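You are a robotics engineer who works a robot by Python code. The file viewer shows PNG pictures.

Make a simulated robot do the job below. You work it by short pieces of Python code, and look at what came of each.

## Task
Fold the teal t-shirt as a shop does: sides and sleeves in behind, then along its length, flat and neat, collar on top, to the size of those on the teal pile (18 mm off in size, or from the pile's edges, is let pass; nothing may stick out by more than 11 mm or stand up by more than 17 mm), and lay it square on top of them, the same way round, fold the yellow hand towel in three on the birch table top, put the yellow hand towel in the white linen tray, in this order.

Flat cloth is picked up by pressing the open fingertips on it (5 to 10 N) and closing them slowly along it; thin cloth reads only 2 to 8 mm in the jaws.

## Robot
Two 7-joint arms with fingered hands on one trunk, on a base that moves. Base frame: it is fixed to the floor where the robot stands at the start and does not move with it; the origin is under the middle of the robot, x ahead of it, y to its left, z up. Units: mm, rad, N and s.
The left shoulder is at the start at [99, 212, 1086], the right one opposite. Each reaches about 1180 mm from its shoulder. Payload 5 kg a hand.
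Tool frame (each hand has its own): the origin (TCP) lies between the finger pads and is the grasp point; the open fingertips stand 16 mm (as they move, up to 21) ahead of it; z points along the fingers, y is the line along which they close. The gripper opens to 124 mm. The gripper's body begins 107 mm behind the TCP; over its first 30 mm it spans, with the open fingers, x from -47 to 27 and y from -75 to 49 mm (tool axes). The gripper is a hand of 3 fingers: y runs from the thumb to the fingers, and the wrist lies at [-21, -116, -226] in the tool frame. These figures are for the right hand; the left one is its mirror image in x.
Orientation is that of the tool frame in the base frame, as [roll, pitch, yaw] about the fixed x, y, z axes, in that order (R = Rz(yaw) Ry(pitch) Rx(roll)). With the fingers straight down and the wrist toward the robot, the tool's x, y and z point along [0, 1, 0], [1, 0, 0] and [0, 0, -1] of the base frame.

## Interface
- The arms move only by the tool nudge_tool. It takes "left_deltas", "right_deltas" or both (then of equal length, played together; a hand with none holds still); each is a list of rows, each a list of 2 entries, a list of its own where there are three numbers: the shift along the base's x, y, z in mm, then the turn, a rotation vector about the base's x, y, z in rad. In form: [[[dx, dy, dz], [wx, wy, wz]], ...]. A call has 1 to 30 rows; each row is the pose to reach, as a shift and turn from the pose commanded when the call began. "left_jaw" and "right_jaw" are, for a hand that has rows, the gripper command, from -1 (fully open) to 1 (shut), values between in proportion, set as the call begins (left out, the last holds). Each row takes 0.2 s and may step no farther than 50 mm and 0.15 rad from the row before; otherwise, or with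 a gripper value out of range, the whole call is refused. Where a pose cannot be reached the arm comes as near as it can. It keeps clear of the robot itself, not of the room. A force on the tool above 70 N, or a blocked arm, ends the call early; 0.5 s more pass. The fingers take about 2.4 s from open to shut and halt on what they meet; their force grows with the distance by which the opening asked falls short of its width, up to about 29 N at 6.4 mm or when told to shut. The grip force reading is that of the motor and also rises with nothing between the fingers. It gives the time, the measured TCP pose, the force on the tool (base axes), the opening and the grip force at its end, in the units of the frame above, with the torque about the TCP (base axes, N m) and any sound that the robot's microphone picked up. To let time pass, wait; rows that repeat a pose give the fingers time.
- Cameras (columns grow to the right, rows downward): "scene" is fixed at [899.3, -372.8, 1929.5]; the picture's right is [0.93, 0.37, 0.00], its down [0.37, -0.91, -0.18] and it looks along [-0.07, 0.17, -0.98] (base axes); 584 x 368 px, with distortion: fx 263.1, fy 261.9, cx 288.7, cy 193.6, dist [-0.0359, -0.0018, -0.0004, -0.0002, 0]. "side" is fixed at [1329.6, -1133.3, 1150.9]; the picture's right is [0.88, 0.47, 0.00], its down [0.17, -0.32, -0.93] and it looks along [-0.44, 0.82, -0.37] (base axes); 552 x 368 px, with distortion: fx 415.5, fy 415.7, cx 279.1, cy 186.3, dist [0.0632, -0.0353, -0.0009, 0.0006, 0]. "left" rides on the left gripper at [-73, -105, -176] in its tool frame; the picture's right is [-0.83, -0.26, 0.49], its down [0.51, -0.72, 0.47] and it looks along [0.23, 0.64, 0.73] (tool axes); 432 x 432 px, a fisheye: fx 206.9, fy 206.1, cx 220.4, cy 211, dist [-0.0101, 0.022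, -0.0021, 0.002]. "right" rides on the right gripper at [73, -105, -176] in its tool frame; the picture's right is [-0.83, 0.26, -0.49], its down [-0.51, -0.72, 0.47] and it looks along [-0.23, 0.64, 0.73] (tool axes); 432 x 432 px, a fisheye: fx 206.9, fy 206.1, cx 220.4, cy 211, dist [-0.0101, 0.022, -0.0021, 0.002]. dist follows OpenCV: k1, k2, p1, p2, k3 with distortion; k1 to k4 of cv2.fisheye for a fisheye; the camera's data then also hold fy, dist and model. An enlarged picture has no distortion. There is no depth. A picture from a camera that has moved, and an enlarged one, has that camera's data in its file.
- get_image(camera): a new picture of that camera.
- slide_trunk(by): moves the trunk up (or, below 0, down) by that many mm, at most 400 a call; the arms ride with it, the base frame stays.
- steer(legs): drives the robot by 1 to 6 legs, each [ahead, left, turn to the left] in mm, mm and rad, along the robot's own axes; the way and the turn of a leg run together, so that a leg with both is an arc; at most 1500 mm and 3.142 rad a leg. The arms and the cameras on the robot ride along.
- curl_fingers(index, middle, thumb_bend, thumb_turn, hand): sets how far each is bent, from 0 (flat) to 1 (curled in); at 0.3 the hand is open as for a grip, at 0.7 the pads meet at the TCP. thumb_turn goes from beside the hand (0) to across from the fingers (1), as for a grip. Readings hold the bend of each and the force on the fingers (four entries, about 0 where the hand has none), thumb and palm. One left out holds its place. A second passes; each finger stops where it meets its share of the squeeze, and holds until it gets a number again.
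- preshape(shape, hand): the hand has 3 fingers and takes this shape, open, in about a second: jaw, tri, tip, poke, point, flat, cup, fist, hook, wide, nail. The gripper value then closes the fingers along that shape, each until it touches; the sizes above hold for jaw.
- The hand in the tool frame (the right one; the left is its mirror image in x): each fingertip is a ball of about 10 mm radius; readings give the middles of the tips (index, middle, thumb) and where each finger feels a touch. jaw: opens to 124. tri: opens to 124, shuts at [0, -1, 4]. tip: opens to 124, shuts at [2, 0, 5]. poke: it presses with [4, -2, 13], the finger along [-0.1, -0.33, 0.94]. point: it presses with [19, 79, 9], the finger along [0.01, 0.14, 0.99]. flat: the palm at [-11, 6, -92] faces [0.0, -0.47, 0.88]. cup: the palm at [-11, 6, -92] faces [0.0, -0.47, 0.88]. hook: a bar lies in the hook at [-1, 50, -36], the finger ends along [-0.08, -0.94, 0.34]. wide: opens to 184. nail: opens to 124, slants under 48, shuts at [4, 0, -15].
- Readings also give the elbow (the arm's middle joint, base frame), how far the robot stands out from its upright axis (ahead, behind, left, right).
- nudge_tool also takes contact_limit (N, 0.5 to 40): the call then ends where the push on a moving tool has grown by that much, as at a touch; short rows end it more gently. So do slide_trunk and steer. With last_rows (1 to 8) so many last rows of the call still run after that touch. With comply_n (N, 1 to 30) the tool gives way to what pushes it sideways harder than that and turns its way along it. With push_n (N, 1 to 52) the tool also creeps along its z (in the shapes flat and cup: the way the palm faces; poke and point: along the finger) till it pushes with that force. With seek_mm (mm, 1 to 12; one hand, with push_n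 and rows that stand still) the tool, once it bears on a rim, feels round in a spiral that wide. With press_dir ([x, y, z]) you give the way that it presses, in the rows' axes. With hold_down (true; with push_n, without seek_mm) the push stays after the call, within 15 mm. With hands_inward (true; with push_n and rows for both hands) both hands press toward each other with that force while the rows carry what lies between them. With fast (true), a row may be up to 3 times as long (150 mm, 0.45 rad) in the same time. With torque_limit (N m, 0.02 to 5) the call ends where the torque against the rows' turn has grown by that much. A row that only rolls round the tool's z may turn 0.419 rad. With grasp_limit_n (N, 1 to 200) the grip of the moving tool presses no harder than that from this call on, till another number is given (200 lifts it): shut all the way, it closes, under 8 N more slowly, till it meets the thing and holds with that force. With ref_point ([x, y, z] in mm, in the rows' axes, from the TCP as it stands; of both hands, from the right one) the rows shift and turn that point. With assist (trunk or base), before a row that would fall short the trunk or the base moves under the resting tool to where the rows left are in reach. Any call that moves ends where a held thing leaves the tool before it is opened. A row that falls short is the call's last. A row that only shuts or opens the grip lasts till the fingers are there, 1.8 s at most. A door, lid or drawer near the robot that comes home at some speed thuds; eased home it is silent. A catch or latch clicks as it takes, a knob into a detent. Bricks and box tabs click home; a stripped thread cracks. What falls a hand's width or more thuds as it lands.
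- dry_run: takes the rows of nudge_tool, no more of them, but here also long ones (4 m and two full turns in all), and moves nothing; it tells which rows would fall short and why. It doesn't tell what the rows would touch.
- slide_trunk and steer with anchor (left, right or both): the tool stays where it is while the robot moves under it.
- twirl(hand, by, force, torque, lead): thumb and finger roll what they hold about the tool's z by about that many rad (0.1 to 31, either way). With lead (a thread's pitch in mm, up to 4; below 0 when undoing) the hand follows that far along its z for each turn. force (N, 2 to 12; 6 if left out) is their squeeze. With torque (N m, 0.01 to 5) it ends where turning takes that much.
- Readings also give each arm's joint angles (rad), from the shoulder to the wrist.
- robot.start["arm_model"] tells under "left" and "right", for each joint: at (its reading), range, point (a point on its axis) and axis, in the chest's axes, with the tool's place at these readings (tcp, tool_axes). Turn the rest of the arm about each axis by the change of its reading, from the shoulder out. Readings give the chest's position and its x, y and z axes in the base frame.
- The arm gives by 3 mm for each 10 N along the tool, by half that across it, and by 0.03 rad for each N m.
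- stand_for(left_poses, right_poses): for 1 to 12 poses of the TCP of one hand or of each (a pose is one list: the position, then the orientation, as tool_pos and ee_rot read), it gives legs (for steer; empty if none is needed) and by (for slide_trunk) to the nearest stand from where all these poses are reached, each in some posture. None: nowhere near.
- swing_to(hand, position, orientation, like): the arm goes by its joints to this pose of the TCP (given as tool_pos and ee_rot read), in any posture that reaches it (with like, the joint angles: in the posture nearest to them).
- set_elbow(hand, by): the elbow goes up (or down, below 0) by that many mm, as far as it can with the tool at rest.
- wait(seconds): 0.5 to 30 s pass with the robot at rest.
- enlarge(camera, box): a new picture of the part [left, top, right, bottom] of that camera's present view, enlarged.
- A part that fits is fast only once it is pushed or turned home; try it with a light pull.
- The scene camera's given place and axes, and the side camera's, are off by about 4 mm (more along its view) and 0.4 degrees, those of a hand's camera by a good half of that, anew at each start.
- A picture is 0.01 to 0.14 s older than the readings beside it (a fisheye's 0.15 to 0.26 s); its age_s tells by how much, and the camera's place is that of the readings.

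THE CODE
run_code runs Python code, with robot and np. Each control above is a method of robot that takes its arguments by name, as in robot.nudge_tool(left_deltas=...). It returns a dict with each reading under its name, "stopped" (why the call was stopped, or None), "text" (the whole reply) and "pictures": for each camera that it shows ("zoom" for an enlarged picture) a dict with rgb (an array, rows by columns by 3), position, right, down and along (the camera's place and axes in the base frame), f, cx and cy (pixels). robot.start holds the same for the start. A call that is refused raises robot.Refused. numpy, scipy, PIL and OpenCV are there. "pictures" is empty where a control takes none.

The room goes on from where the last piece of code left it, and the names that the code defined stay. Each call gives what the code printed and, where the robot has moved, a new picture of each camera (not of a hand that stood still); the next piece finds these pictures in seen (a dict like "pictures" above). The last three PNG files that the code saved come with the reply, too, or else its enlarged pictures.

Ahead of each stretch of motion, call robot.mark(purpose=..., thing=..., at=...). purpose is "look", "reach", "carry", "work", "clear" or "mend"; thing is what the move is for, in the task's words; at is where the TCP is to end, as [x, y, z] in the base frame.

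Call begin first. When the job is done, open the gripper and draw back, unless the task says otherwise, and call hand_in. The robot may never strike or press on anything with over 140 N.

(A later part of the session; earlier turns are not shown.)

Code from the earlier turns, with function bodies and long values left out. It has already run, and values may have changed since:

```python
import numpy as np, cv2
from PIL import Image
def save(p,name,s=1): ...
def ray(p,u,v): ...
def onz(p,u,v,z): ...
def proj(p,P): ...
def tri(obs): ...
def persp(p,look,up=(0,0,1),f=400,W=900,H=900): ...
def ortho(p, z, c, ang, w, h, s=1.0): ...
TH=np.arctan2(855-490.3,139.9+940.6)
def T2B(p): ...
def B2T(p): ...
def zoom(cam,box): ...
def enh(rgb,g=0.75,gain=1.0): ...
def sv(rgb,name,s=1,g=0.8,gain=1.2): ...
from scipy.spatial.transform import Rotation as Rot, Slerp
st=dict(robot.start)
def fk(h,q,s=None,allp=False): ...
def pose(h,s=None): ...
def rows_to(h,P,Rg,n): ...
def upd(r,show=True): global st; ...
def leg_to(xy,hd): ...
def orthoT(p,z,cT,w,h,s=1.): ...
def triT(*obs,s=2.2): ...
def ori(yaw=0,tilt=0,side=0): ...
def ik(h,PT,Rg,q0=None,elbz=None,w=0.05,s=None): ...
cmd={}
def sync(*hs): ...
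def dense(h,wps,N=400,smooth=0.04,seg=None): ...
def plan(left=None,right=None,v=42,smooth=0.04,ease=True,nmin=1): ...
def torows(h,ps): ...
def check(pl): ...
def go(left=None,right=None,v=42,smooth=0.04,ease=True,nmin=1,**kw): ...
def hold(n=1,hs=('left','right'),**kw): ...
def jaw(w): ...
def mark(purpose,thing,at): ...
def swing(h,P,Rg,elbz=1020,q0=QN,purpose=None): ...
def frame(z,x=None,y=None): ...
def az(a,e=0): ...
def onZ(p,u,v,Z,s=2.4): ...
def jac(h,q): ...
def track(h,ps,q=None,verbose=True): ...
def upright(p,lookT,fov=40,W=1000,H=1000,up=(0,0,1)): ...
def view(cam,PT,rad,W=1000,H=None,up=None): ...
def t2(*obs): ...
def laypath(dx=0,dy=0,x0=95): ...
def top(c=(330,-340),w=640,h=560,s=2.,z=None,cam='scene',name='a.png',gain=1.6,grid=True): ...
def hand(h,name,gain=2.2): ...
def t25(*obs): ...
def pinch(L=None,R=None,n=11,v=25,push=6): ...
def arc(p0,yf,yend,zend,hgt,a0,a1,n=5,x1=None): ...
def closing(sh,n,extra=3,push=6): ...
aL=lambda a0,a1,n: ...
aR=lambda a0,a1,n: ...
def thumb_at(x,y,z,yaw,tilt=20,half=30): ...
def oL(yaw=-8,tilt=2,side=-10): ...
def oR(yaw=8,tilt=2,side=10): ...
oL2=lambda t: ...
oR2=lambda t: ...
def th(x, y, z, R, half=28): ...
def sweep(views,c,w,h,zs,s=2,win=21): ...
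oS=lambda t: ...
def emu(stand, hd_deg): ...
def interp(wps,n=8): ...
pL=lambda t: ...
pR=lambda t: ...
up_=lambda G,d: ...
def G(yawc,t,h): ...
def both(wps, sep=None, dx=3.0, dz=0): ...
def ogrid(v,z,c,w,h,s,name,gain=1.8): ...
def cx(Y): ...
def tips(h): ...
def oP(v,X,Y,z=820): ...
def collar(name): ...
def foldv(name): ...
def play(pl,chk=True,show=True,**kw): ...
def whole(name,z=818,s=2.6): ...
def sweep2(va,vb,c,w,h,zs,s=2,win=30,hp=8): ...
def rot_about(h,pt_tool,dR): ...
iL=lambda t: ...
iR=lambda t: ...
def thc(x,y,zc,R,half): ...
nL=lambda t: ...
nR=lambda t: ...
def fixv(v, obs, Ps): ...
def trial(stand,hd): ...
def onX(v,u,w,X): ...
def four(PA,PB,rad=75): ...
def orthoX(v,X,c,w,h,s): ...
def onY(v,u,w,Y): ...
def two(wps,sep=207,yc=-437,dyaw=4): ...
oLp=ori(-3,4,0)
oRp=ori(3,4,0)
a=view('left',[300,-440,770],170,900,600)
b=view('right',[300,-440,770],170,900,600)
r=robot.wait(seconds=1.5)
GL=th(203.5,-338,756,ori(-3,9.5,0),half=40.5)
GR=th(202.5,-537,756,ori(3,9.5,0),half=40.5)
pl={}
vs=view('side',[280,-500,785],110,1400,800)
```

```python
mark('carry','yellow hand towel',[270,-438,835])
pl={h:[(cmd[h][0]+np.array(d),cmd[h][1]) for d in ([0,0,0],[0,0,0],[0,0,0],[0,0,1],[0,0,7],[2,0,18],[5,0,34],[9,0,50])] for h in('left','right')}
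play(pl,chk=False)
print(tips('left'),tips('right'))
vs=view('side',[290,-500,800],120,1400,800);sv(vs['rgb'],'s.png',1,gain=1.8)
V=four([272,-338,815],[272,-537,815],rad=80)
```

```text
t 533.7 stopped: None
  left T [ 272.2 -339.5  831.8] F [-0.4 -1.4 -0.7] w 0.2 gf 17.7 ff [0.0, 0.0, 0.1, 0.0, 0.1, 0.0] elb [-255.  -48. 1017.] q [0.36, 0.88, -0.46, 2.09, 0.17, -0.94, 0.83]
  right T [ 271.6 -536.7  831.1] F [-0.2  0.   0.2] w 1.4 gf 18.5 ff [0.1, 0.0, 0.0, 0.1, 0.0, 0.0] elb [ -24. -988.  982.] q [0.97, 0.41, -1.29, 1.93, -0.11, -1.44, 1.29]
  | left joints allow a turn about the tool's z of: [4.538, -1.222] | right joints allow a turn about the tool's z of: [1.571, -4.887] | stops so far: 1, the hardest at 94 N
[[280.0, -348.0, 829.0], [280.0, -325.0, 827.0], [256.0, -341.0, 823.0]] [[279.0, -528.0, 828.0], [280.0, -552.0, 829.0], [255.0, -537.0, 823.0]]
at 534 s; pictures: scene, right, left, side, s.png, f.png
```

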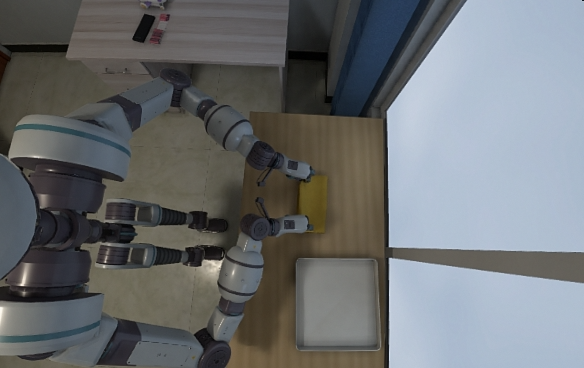

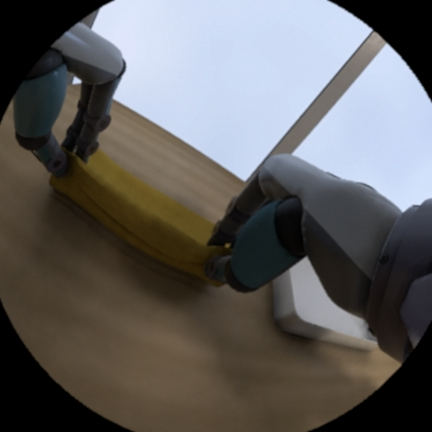

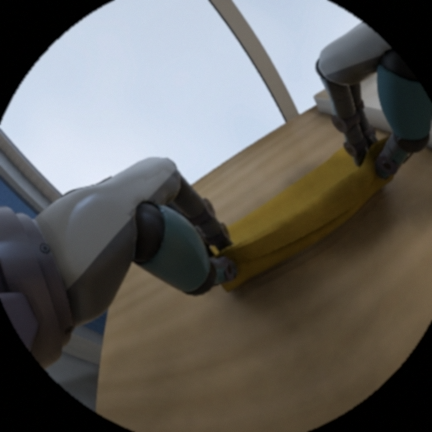

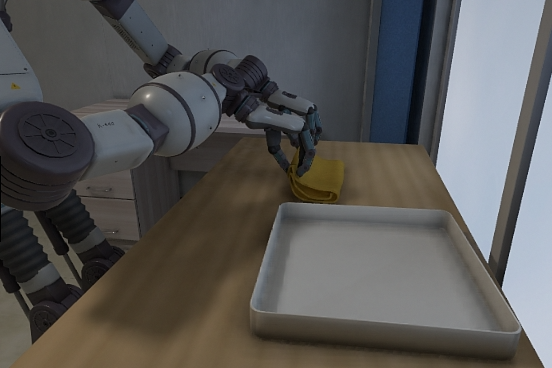

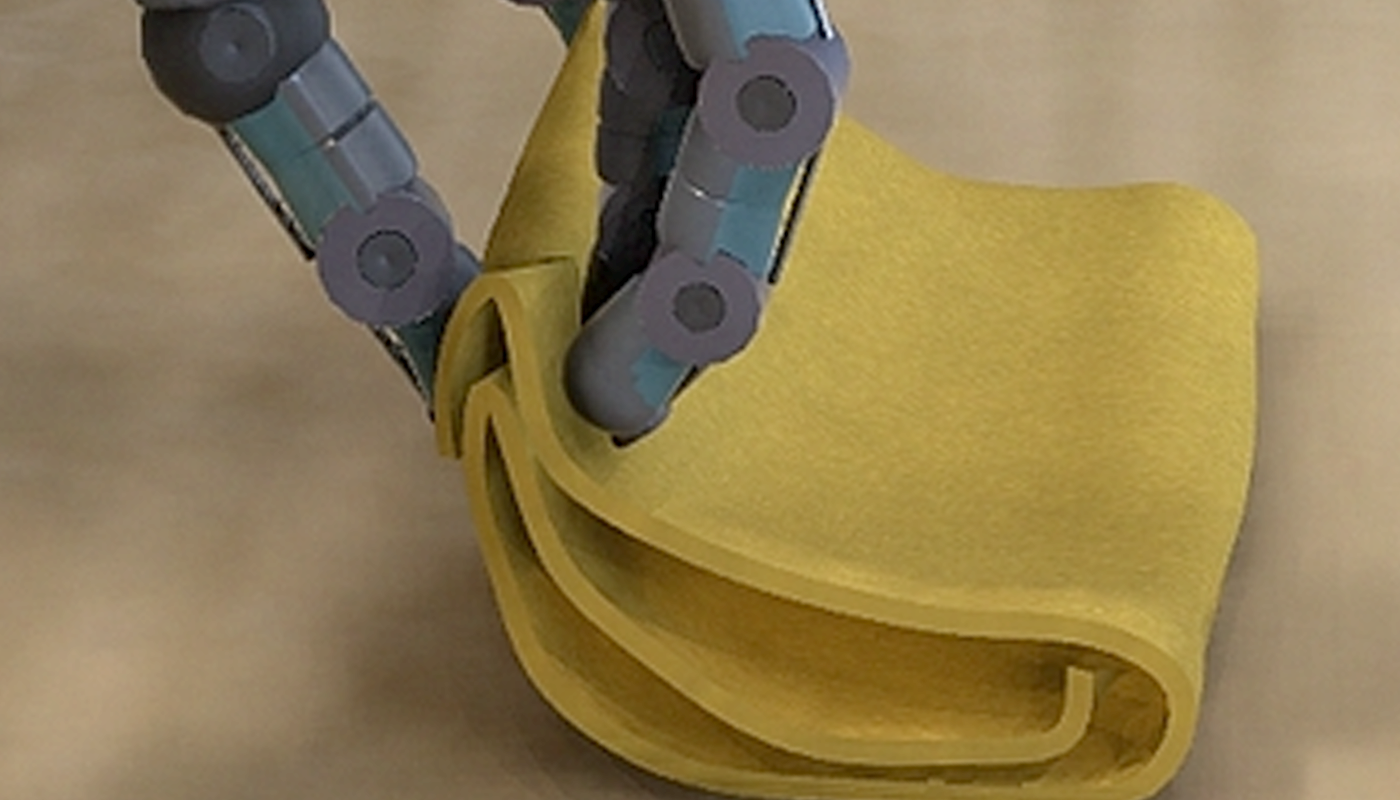

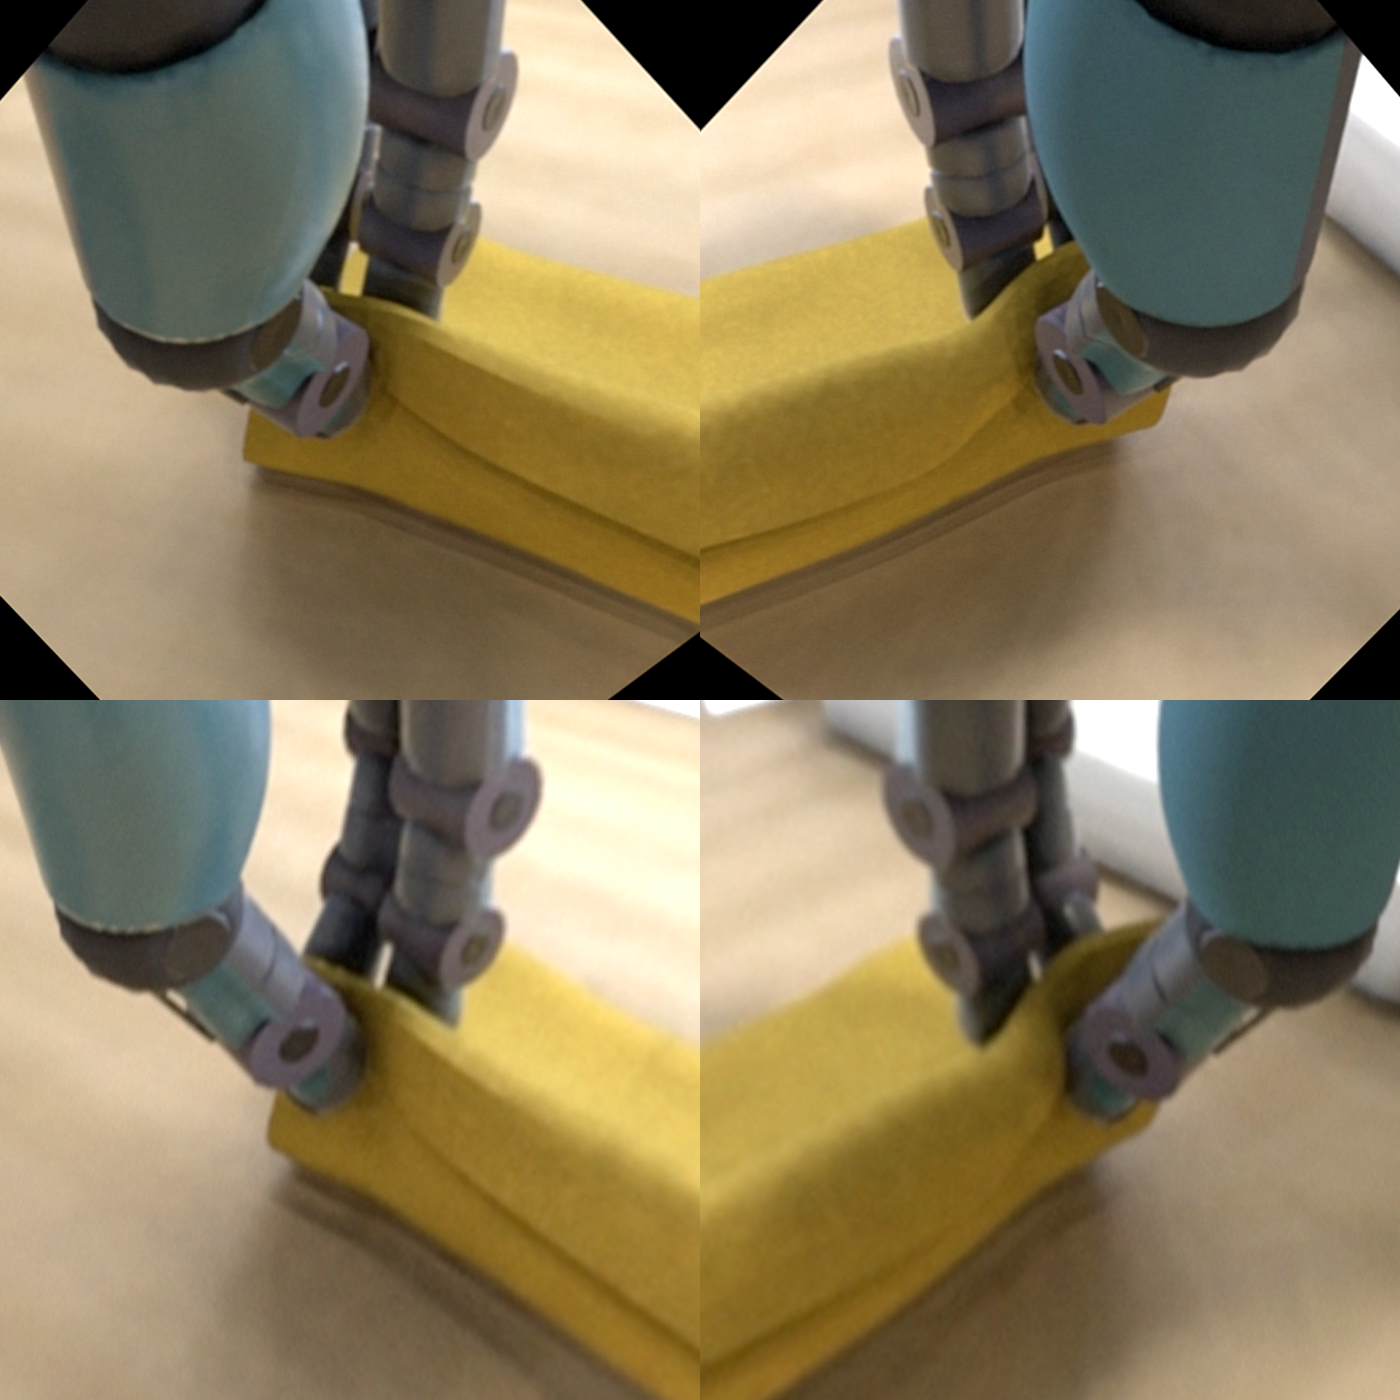

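```python
mark('mend','yellow hand towel',[243,-438,790])
pl={h:[(cmd[h][0]+np.array(d),cmd[h][1]) for d in ([-2,0,-10],[-5,0,-24],[-8,0,-37],[-9,0,-44],[-9,0,-46])] for h in('left','right')}
play(pl,chk=False,show=False)
print(st['left_force'],st['right_force'])
pl={}
for h,yw in(('left',-3),('right',3)):
    p0,r0=cmd[h];ax=Rot.from_euler('z',TH+np.radians(yw)).apply([0,-1,0])
    pl[h]=[(p0+np.array([-d,0,dz]),Rot.from_rotvec(-ax*np.radians(t))*r0) for d,t,dz in((4,1,0.5),(9,2,1),(14,3.5,1.5),(19,5,2),(24,6,2),(28,6,3),(30,6,6),(31,6,18),(31,6,36))]
play(pl,chk=False,left_jaw=jaw(66),right_jaw=jaw(66))
vs=view('side',[290,-480,790],150,1400,800);sv(vs['rgb'],'s.png',1,gain=1.8)
T1=top((320,-440),400,300,2.6,772,'scene','t.png')
a=view('left',[300,-440,770],170,900,600);b=view('right',[300,-440,770],170,900,600)
Image.fromarray(np.hstack([enh(a['rgb'],0.8,2.2),enh(b['rgb'],0.8,2.2)])).save('ab.png')
```

```text
[0.1, -1.3, 2.2] [0.4, 1.1, 5.8]
t 537.6 stopped: None
  left T [ 233.3 -339.3  822.9] F [ 0.2 -1.   0.3] w 66.7 gf 0.1 ff [0.1, 0.0, 0.0, 0.0, 0.0, 0.0] elb [-261.  -36. 1026.] q [0.34, 0.92, -0.47, 2.14, 0.24, -1.02, 0.83]
  right T [ 234.2 -536.3  820.3] F [-0.1  0.3 -0.3] w 66.1 gf 0.1 ff [0.1, 0.1, 0.0, 0.0, 0.0, 0.0] elb [ -31. -991.  976.] q [0.95, 0.41, -1.29, 1.98, -0.03, -1.5, 1.28]
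  | left joints allow a turn about the tool's z of: [4.189, -1.222] | right joints allow a turn about the tool's z of: [1.396, -4.712] | stops so far: 1, the hardest at 94 N
at 538 s; pictures: scene, right, left, side, s.png, t.png, ab.png
```

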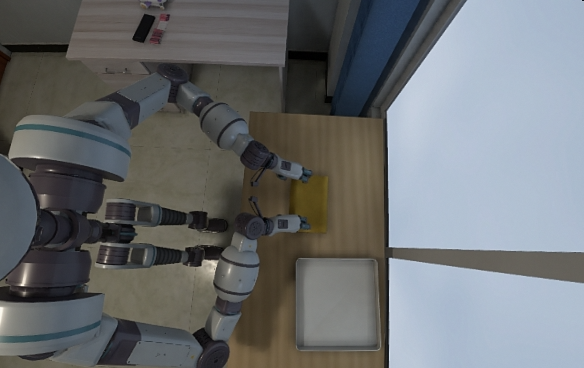

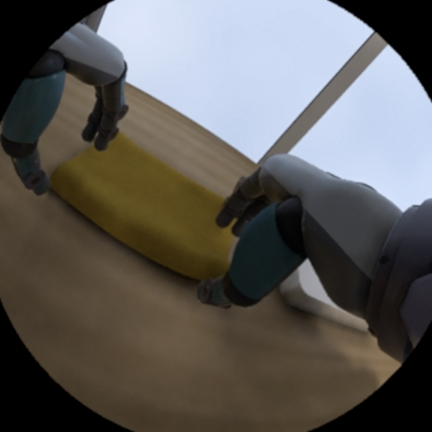

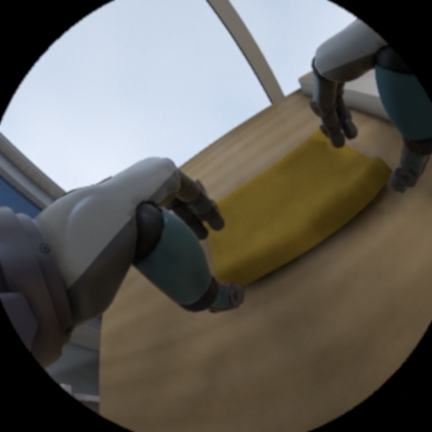

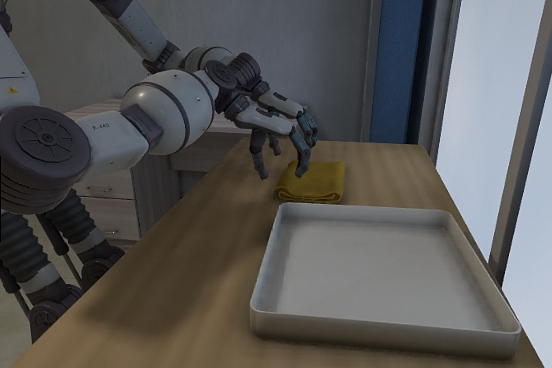

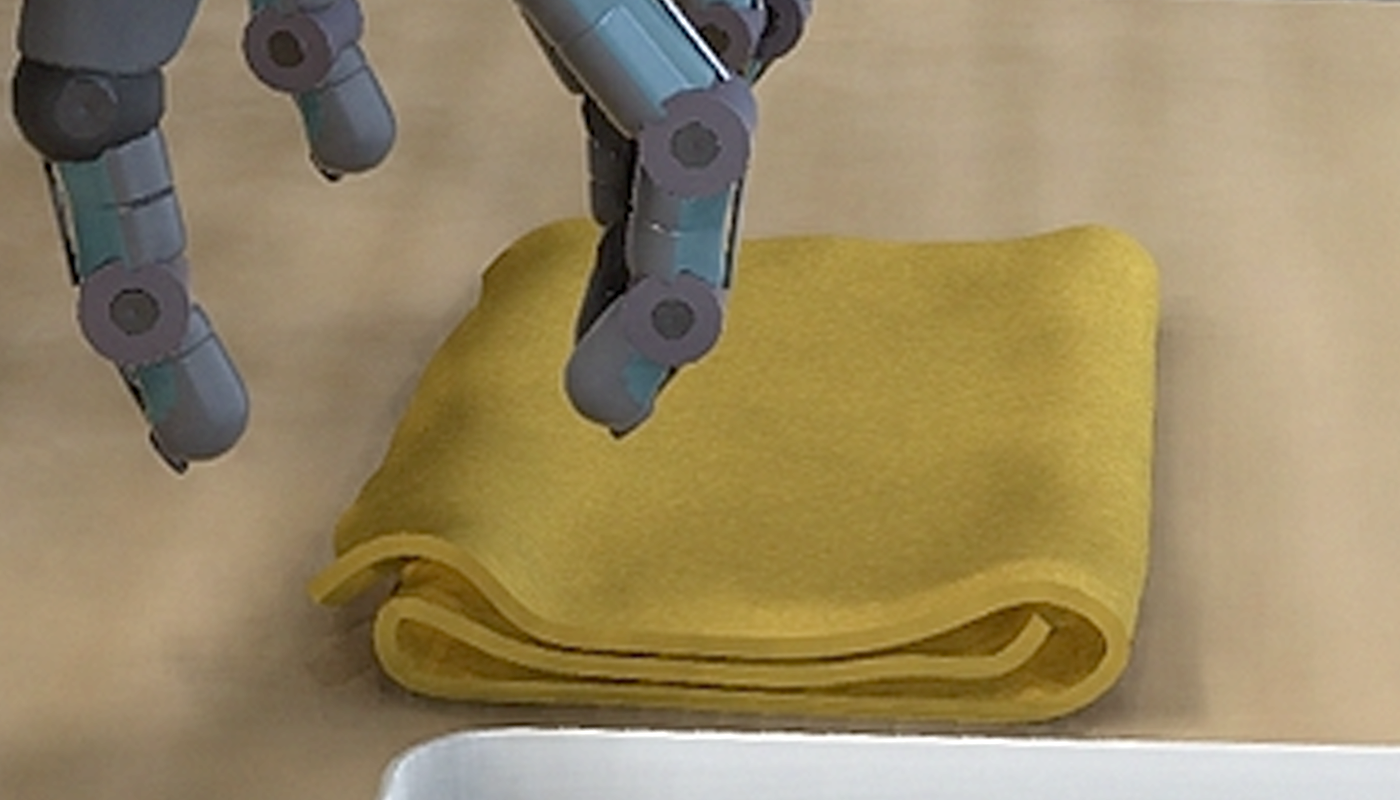

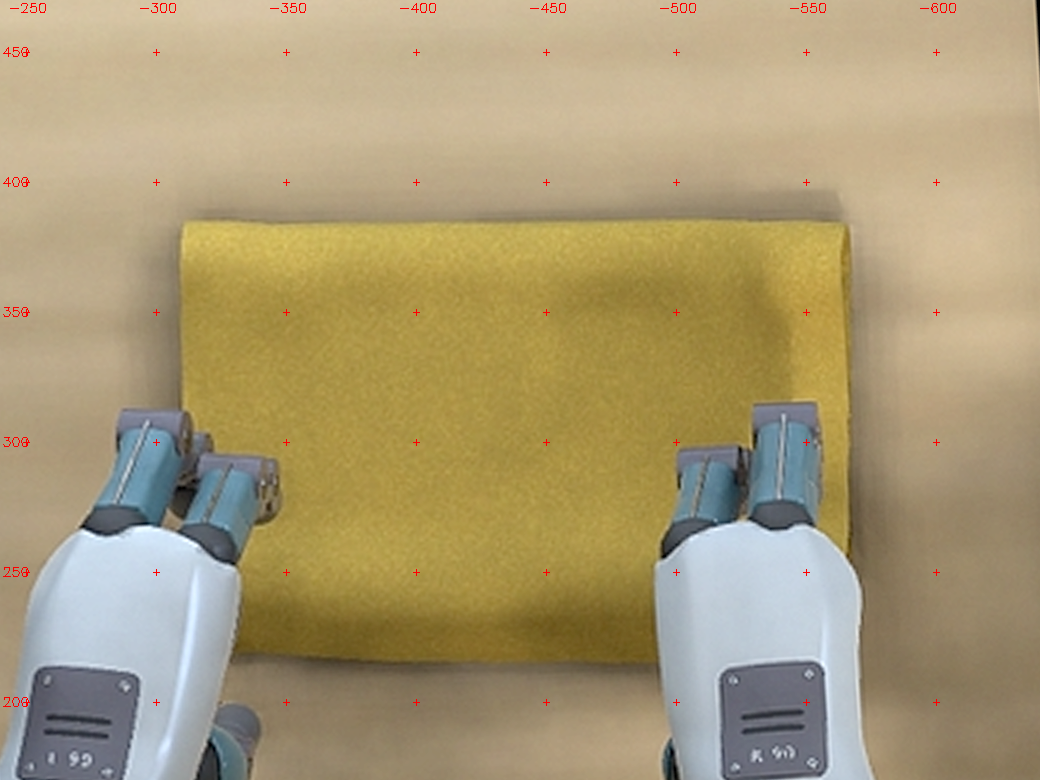

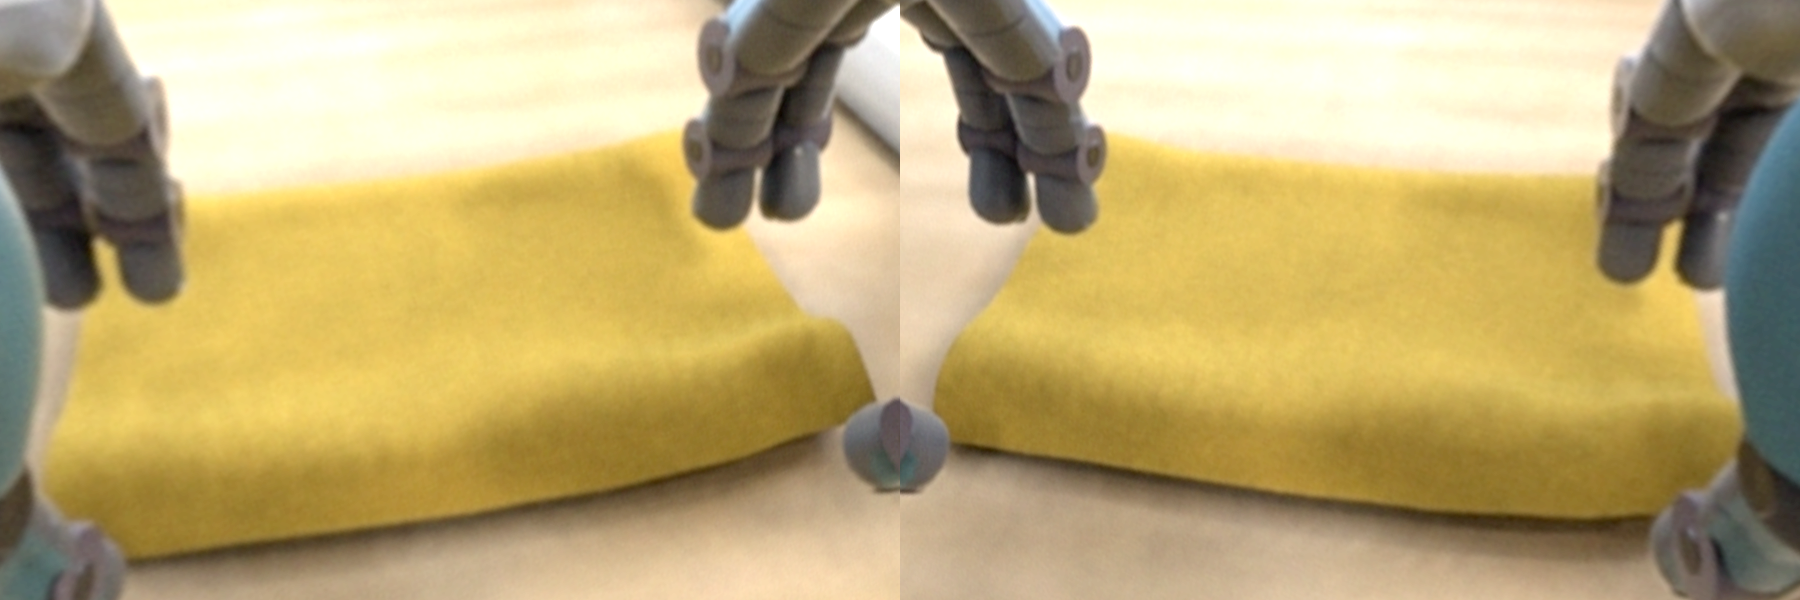

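```python
GL=th(300,-297.5,756,ori(-90,8.5,0),half=44);GR=th(300,-579,756,ori(90,8.5,0),half=44)
print(GL[0],GR[0])
pl=plan(left=[([270,-332,850],ori(-45,9,0)),up_(GL,50),up_(GL,1)],right=[([270,-544,850],ori(45,9,0)),up_(GR,50),up_(GR,1)],v=40)
print(len(pl['left']),check(pl))
o=track('left',pl['left']);o2=track('right',pl['right'])
for h,oo,y0,sg in(('left',o,-360,-1),('right',o2,-516,1)):
    ps=[(np.array([300,y0,783])+(np.array([300,y0,880])-[300,y0,783])*t,ori(90*sg,15,0)) for t in np.linspace(0,1,5)]+[(np.array([300,y0,880])+np.array([135,-412,0])*t,ori(90*sg+3*t,15,0)) for t in np.linspace(0,1,12)]+[(np.array([435,y0-412,880-95*t]),ori(90*sg+3,15,0)) for t in np.linspace(0,1,5)]
    o3=track(h,ps,q=oo[-1][0]);print([np.round(x[0],1).tolist() for x in o3[::5]])
```

```text
[np.float64(300.0), np.float64(-340.4254603434059), np.float64(783.221867522011)] [np.float64(300.0), np.float64(-536.0745396565941), np.float64(783.221867522011)]
16 (True, 'every row is in reach\nleft fingertips at the last pose, as now bent (base frame): [[889.0, -129.0, 784.0], [911.0, -122.0, 785.0], [869.0, -45.0, 773.0]]\nright fingertips at the last pose, as now bent (base frame): [[923.0, -233.0, 789.0], [945.0, -225.0, 788.0], [958.0, -312.0, 776.0]]')
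left end q [0.94, 0.87, -0.87, 1.41, 1.84, -1.18, -1.42] elb [ -91.  -59. 1081.] min elb z 1037 max err 0.0
right end q [1.4, 0.49, -1.61, 1.46, 1.82, -0.66, -0.93] elb [   77. -1025.  1132.] min elb z 982 max err 0.0
left end q [1.2, 0.15, -1.02, 0.9, 1.65, -0.97, -1.22] elb [  78. -369. 1050.] min elb z 1050 max err 0.0
[[0.9, 0.8, -0.8, 1.4, 1.9, -1.2, -1.5], [1.0, 0.9, -0.8, 1.5, 2.0, -1.2, -1.3], [1.1, 0.6, -0.9, 1.4, 1.8, -1.1, -1.1], [1.2, 0.3, -1.0, 1.2, 1.6, -1.0, -1.0], [1.2, 0.2, -1.0, 1.0, 1.6, -1.0, -1.2]]
right end q [1.36, 0.59, -1.3, 0.63, 2.27, -1.38, -1.88] elb [   54. -1068.  1134.] min elb z 1104 max err 0.0
[[1.3, 0.5, -1.5, 1.4, 1.9, -0.6, -1.1], [1.5, 0.5, -1.5, 1.6, 1.9, -0.7, -0.9], [1.4, 0.7, -1.4, 1.4, 2.1, -0.9, -1.3], [1.4, 0.7, -1.3, 1.0, 2.3, -1.3, -1.6], [1.4, 0.6, -1.3, 0.7, 2.3, -1.4, -1.8]]
at 538 s; pictures: scene, side
```

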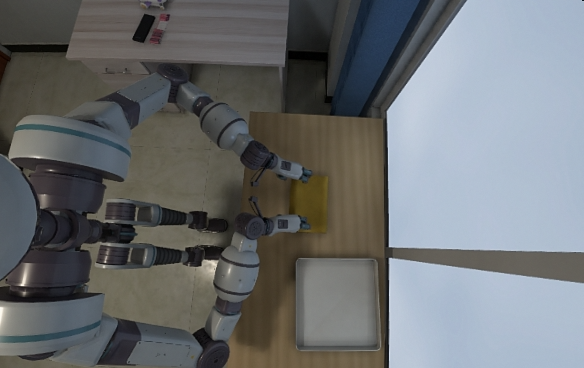

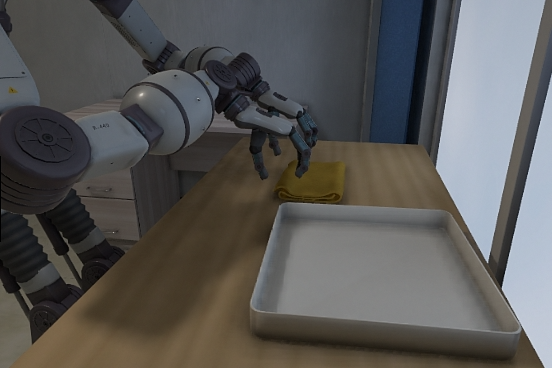

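```python
mark('reach','yellow hand towel',[300,-438,783])
pl=plan(left=[([270,-332,850],ori(-45,9,0)),up_(GL,50),up_(GL,12)],right=[([270,-544,850],ori(45,9,0)),up_(GR,50),up_(GR,12)],v=42)
play(pl,show=False)
print(tips('left'),tips('right'))
V=four([300,-335,770],[300,-541,770],rad=80)
```

```text
[[290.0, -383.0, 796.0], [315.0, -383.0, 795.0], [299.0, -297.0, 783.0]] [[291.0, -492.0, 801.0], [313.0, -492.0, 800.0], [298.0, -579.0, 788.0]]
at 541 s; pictures: scene, right, left, side, f.png
```

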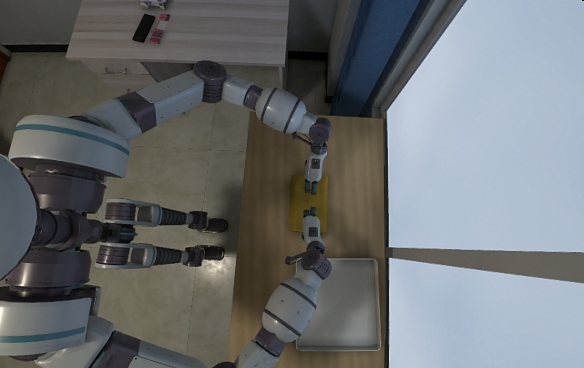

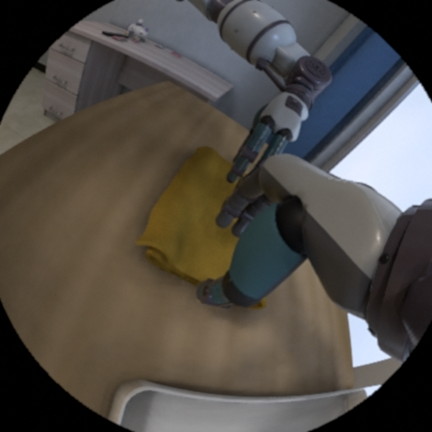

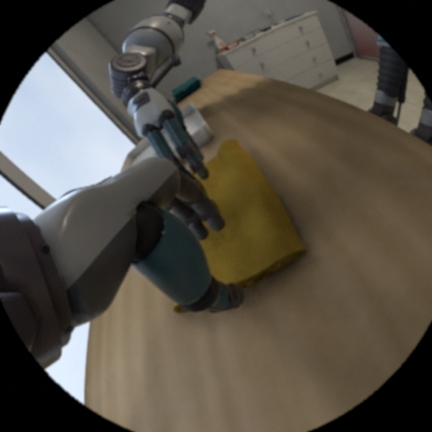

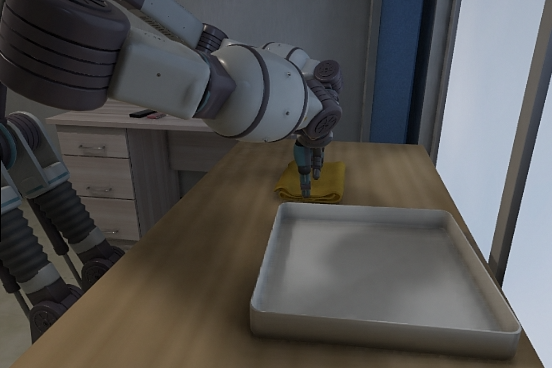

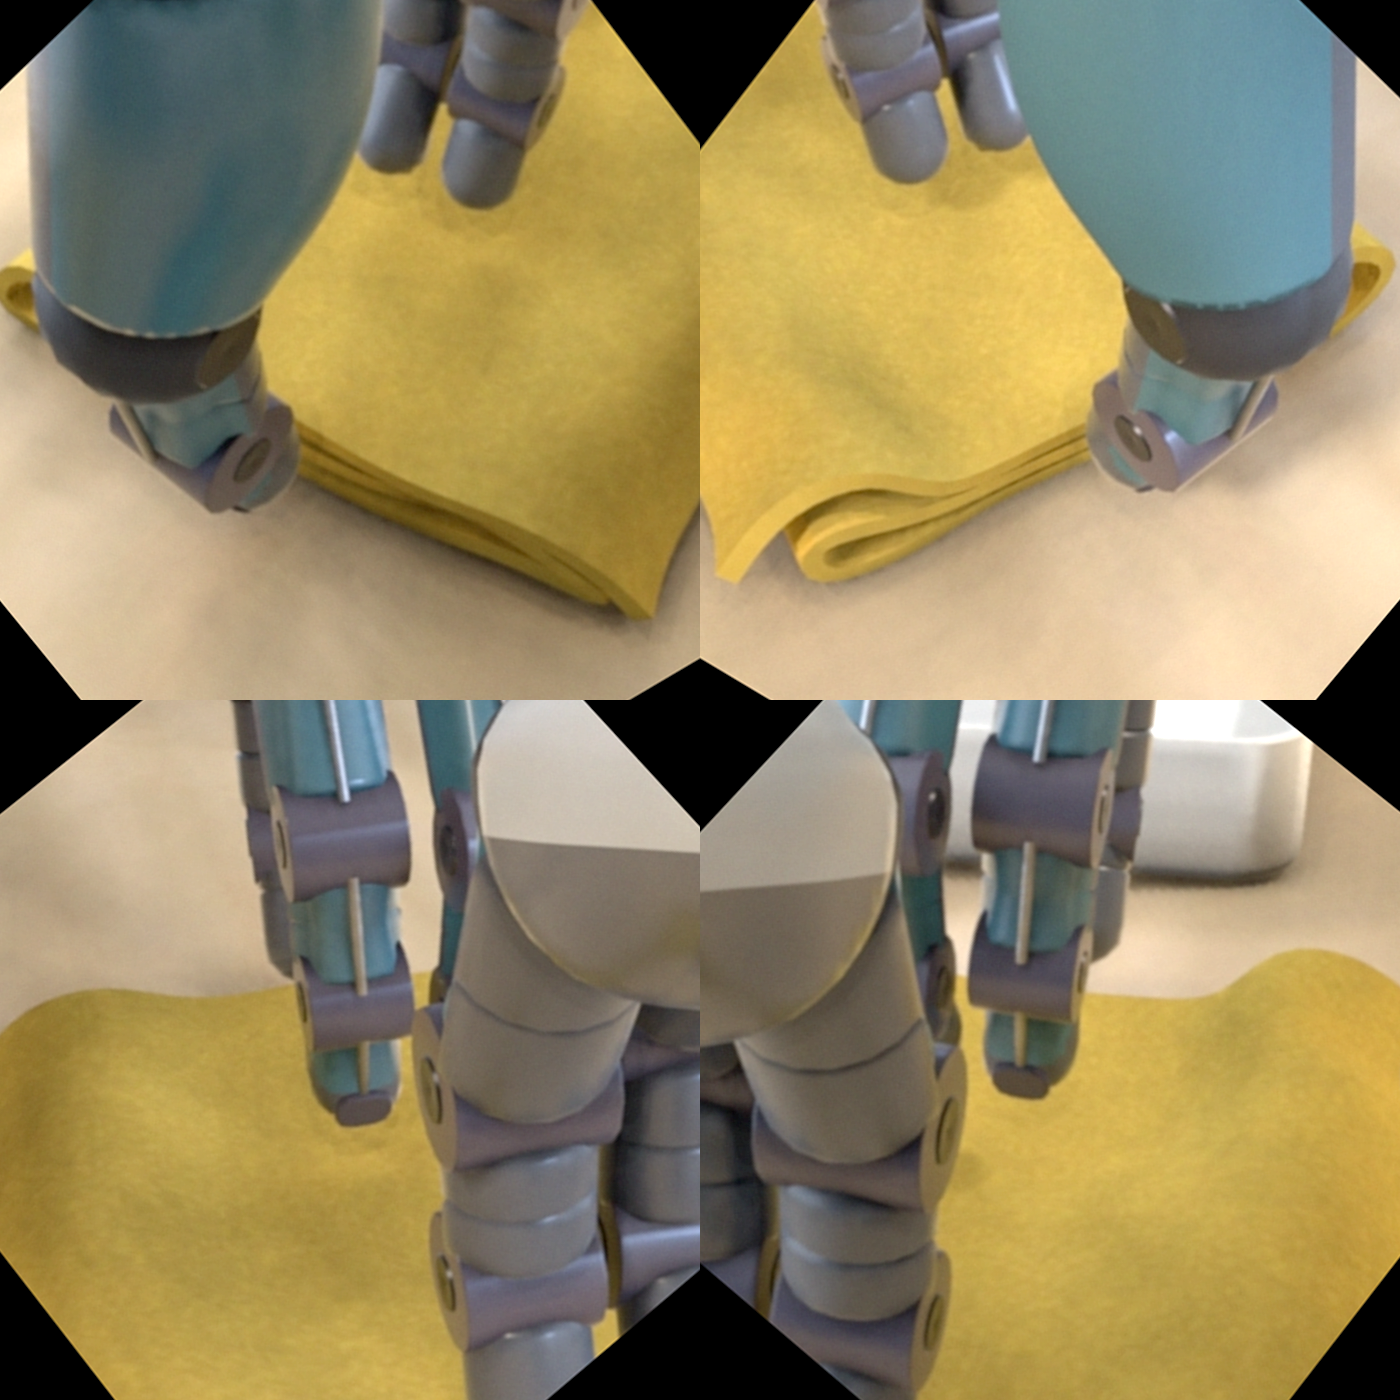

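```python
go(left=[(np.array(GL[0])+[1,0,0.5],GL[1])],right=[(np.array(GR[0])+[1,0,0],GR[1])],v=8,show=False)
hold(2,push_n=4,show=False)
print(tips('left'),tips('right'),st['left_force'],st['right_force'],st['left_finger forces'],st['right_finger forces'])
pl={}
for h,yw,sg in(('left',-90,-1),('right',90,1)):
    p0,r0=cmd[h];ax=Rot.from_euler('z',TH+np.radians(yw)).apply([0,-1,0])
    pl[h]=[(p0+np.array([0,sg*d,dz]),Rot.from_rotvec(ax*np.radians(t))*r0) for d,t,dz in((4,.6,0),(9,1.4,-.1),(13,2.4,-.3),(17,3.6,-.4),(20,5,-.5),(22,6,-.6),(23,6.5,-.6),(23,6.5,-.6),(23,6.5,-.6),(23,6.5,-.6),(23,6.5,-.6),(23,6.5,-.6))]
play(pl,chk=False,left_jaw=1,right_jaw=1,push_n=4)
print(tips('left'),tips('right'))
V=four([290,-360,780],[290,-516,780],rad=85)
vs=view('side',[300,-500,790],130,1400,800);sv(vs['rgb'],'s.png',1,gain=1.8)
```

```text
[[293.0, -382.0, 785.0], [317.0, -383.0, 784.0], [301.0, -297.0, 774.0]] [[293.0, -494.0, 785.0], [315.0, -493.0, 784.0], [300.0, -580.0, 772.0]] [-0.4, 1.2, 3.2] [0.3, -0.4, 3.7] [0.0, 0.0, 0.1, 0.1, 3.4, 0.0] [0.1, 0.1, 0.1, 0.0, 3.1, 0.1]
t 545.9 stopped: None
  left T [ 301.  -364.3  783.7] F [ 0.5 -3.8  4.4] w 3.0 gf 18.2 ff [0.0, 0.1, 0.0, 0.0, 0.0, 0.0] elb [ -93.  -73. 1061.] q [0.9, 0.83, -0.81, 1.36, 1.92, -1.2, -1.48]
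  right T [ 300.3 -510.6  783.2] F [-0.5  4.8  3.7] w 7.9 gf 17.9 ff [0.1, 0.1, 0.0, 0.0, 0.0, 0.0] elb [   56. -1015.  1090.] q [1.29, 0.47, -1.48, 1.42, 1.88, -0.67, -1.07]
  | left joints allow a turn about the tool's z of: [1.92, -3.84] | right joints allow a turn about the tool's z of: [0.349, -2.443] | stops so far: 1, the hardest at 94 N
[[293.0, -377.0, 781.0], [318.0, -377.0, 781.0], [301.0, -351.0, 776.0]] [[292.0, -495.0, 782.0], [315.0, -497.0, 781.0], [300.0, -525.0, 776.0]]
at 546 s; pictures: scene, right, left, side, f.png, s.png
```

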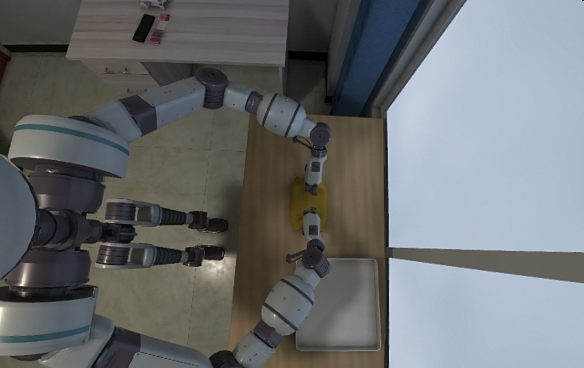

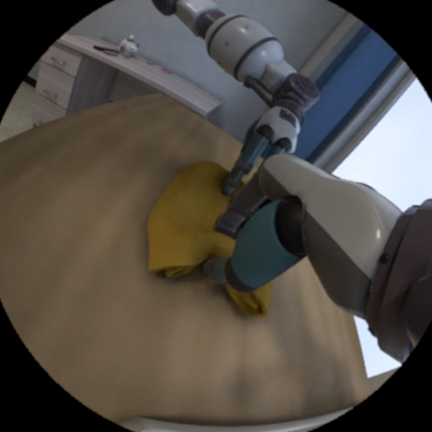

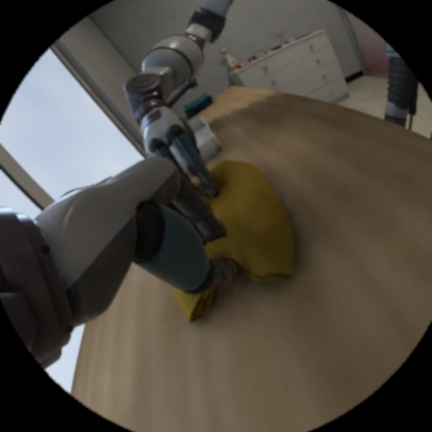

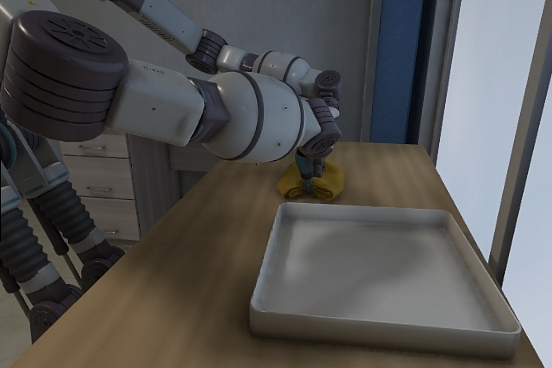

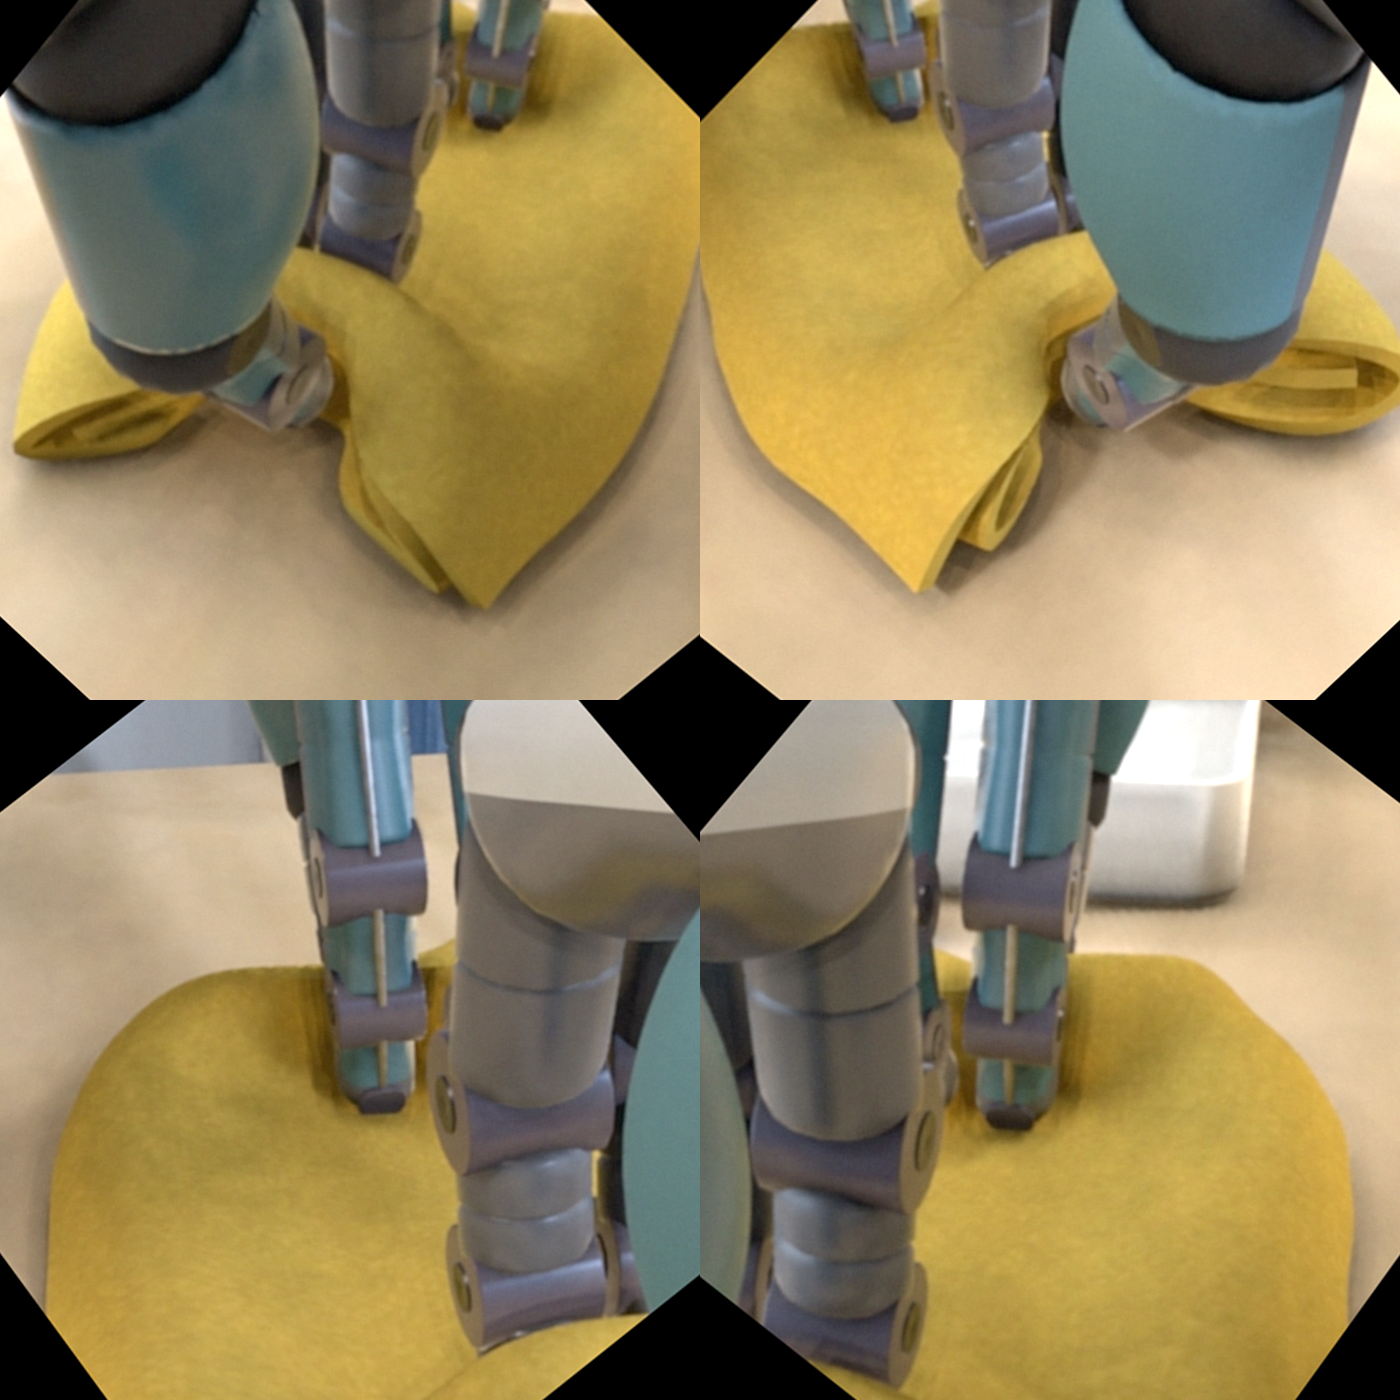

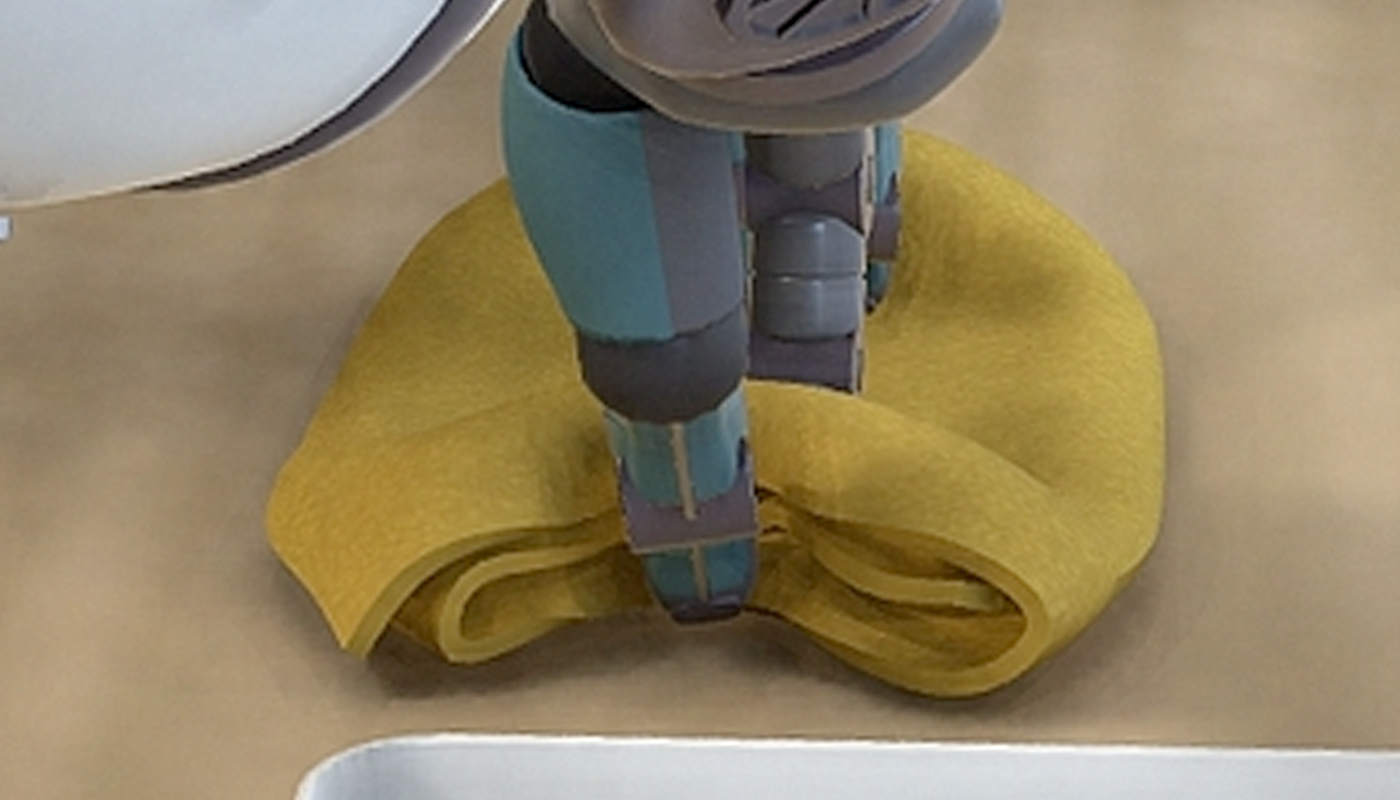

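```python
mark('carry','yellow hand towel',[305,-445,880])
pl={h:[(cmd[h][0]+np.array([dx,sg*dy,dz]),cmd[h][1]) for dx,dy,dz in ((0,2,5),(0,3.5,17),(0,4,36),(1,4,58),(2,4,80),(3,4,95),(3,4,100))] for h,sg in(('left',-1),('right',1))}
play(pl)
V=four([295,-365,865],[295,-511,865],rad=100)
vs=view('side',[300,-480,850],150,1400,900);sv(vs['rgb'],'s.png',1,gain=1.8)
```

```text
t 547.8 stopped: None
  left T [ 303.6 -367.7  879.3] F [-0.1 -0.9  0.1] w 2.9 gf 17.6 ff [0.1, 0.0, 0.1, 0.0, 0.0, 0.2] elb [ -91.  -48. 1096.] q [0.95, 0.89, -0.77, 1.51, 1.92, -1.24, -1.32]
  right T [ 303.  -507.   880.4] F [-0.5  1.3 -1. ] w 4.0 gf 17.9 ff [0.0, 0.0, 0.1, 0.0, 0.0, 0.1] elb [   75. -1037.  1145.] q [1.41, 0.52, -1.48, 1.56, 1.84, -0.71, -0.88]
  | left joints allow a turn about the tool's z of: [2.094, -3.665] | right joints allow a turn about the tool's z of: [0.349, -2.443] | stops so far: 1, the hardest at 94 N
at 548 s; pictures: scene, right, left, side, f.png, s.png
```

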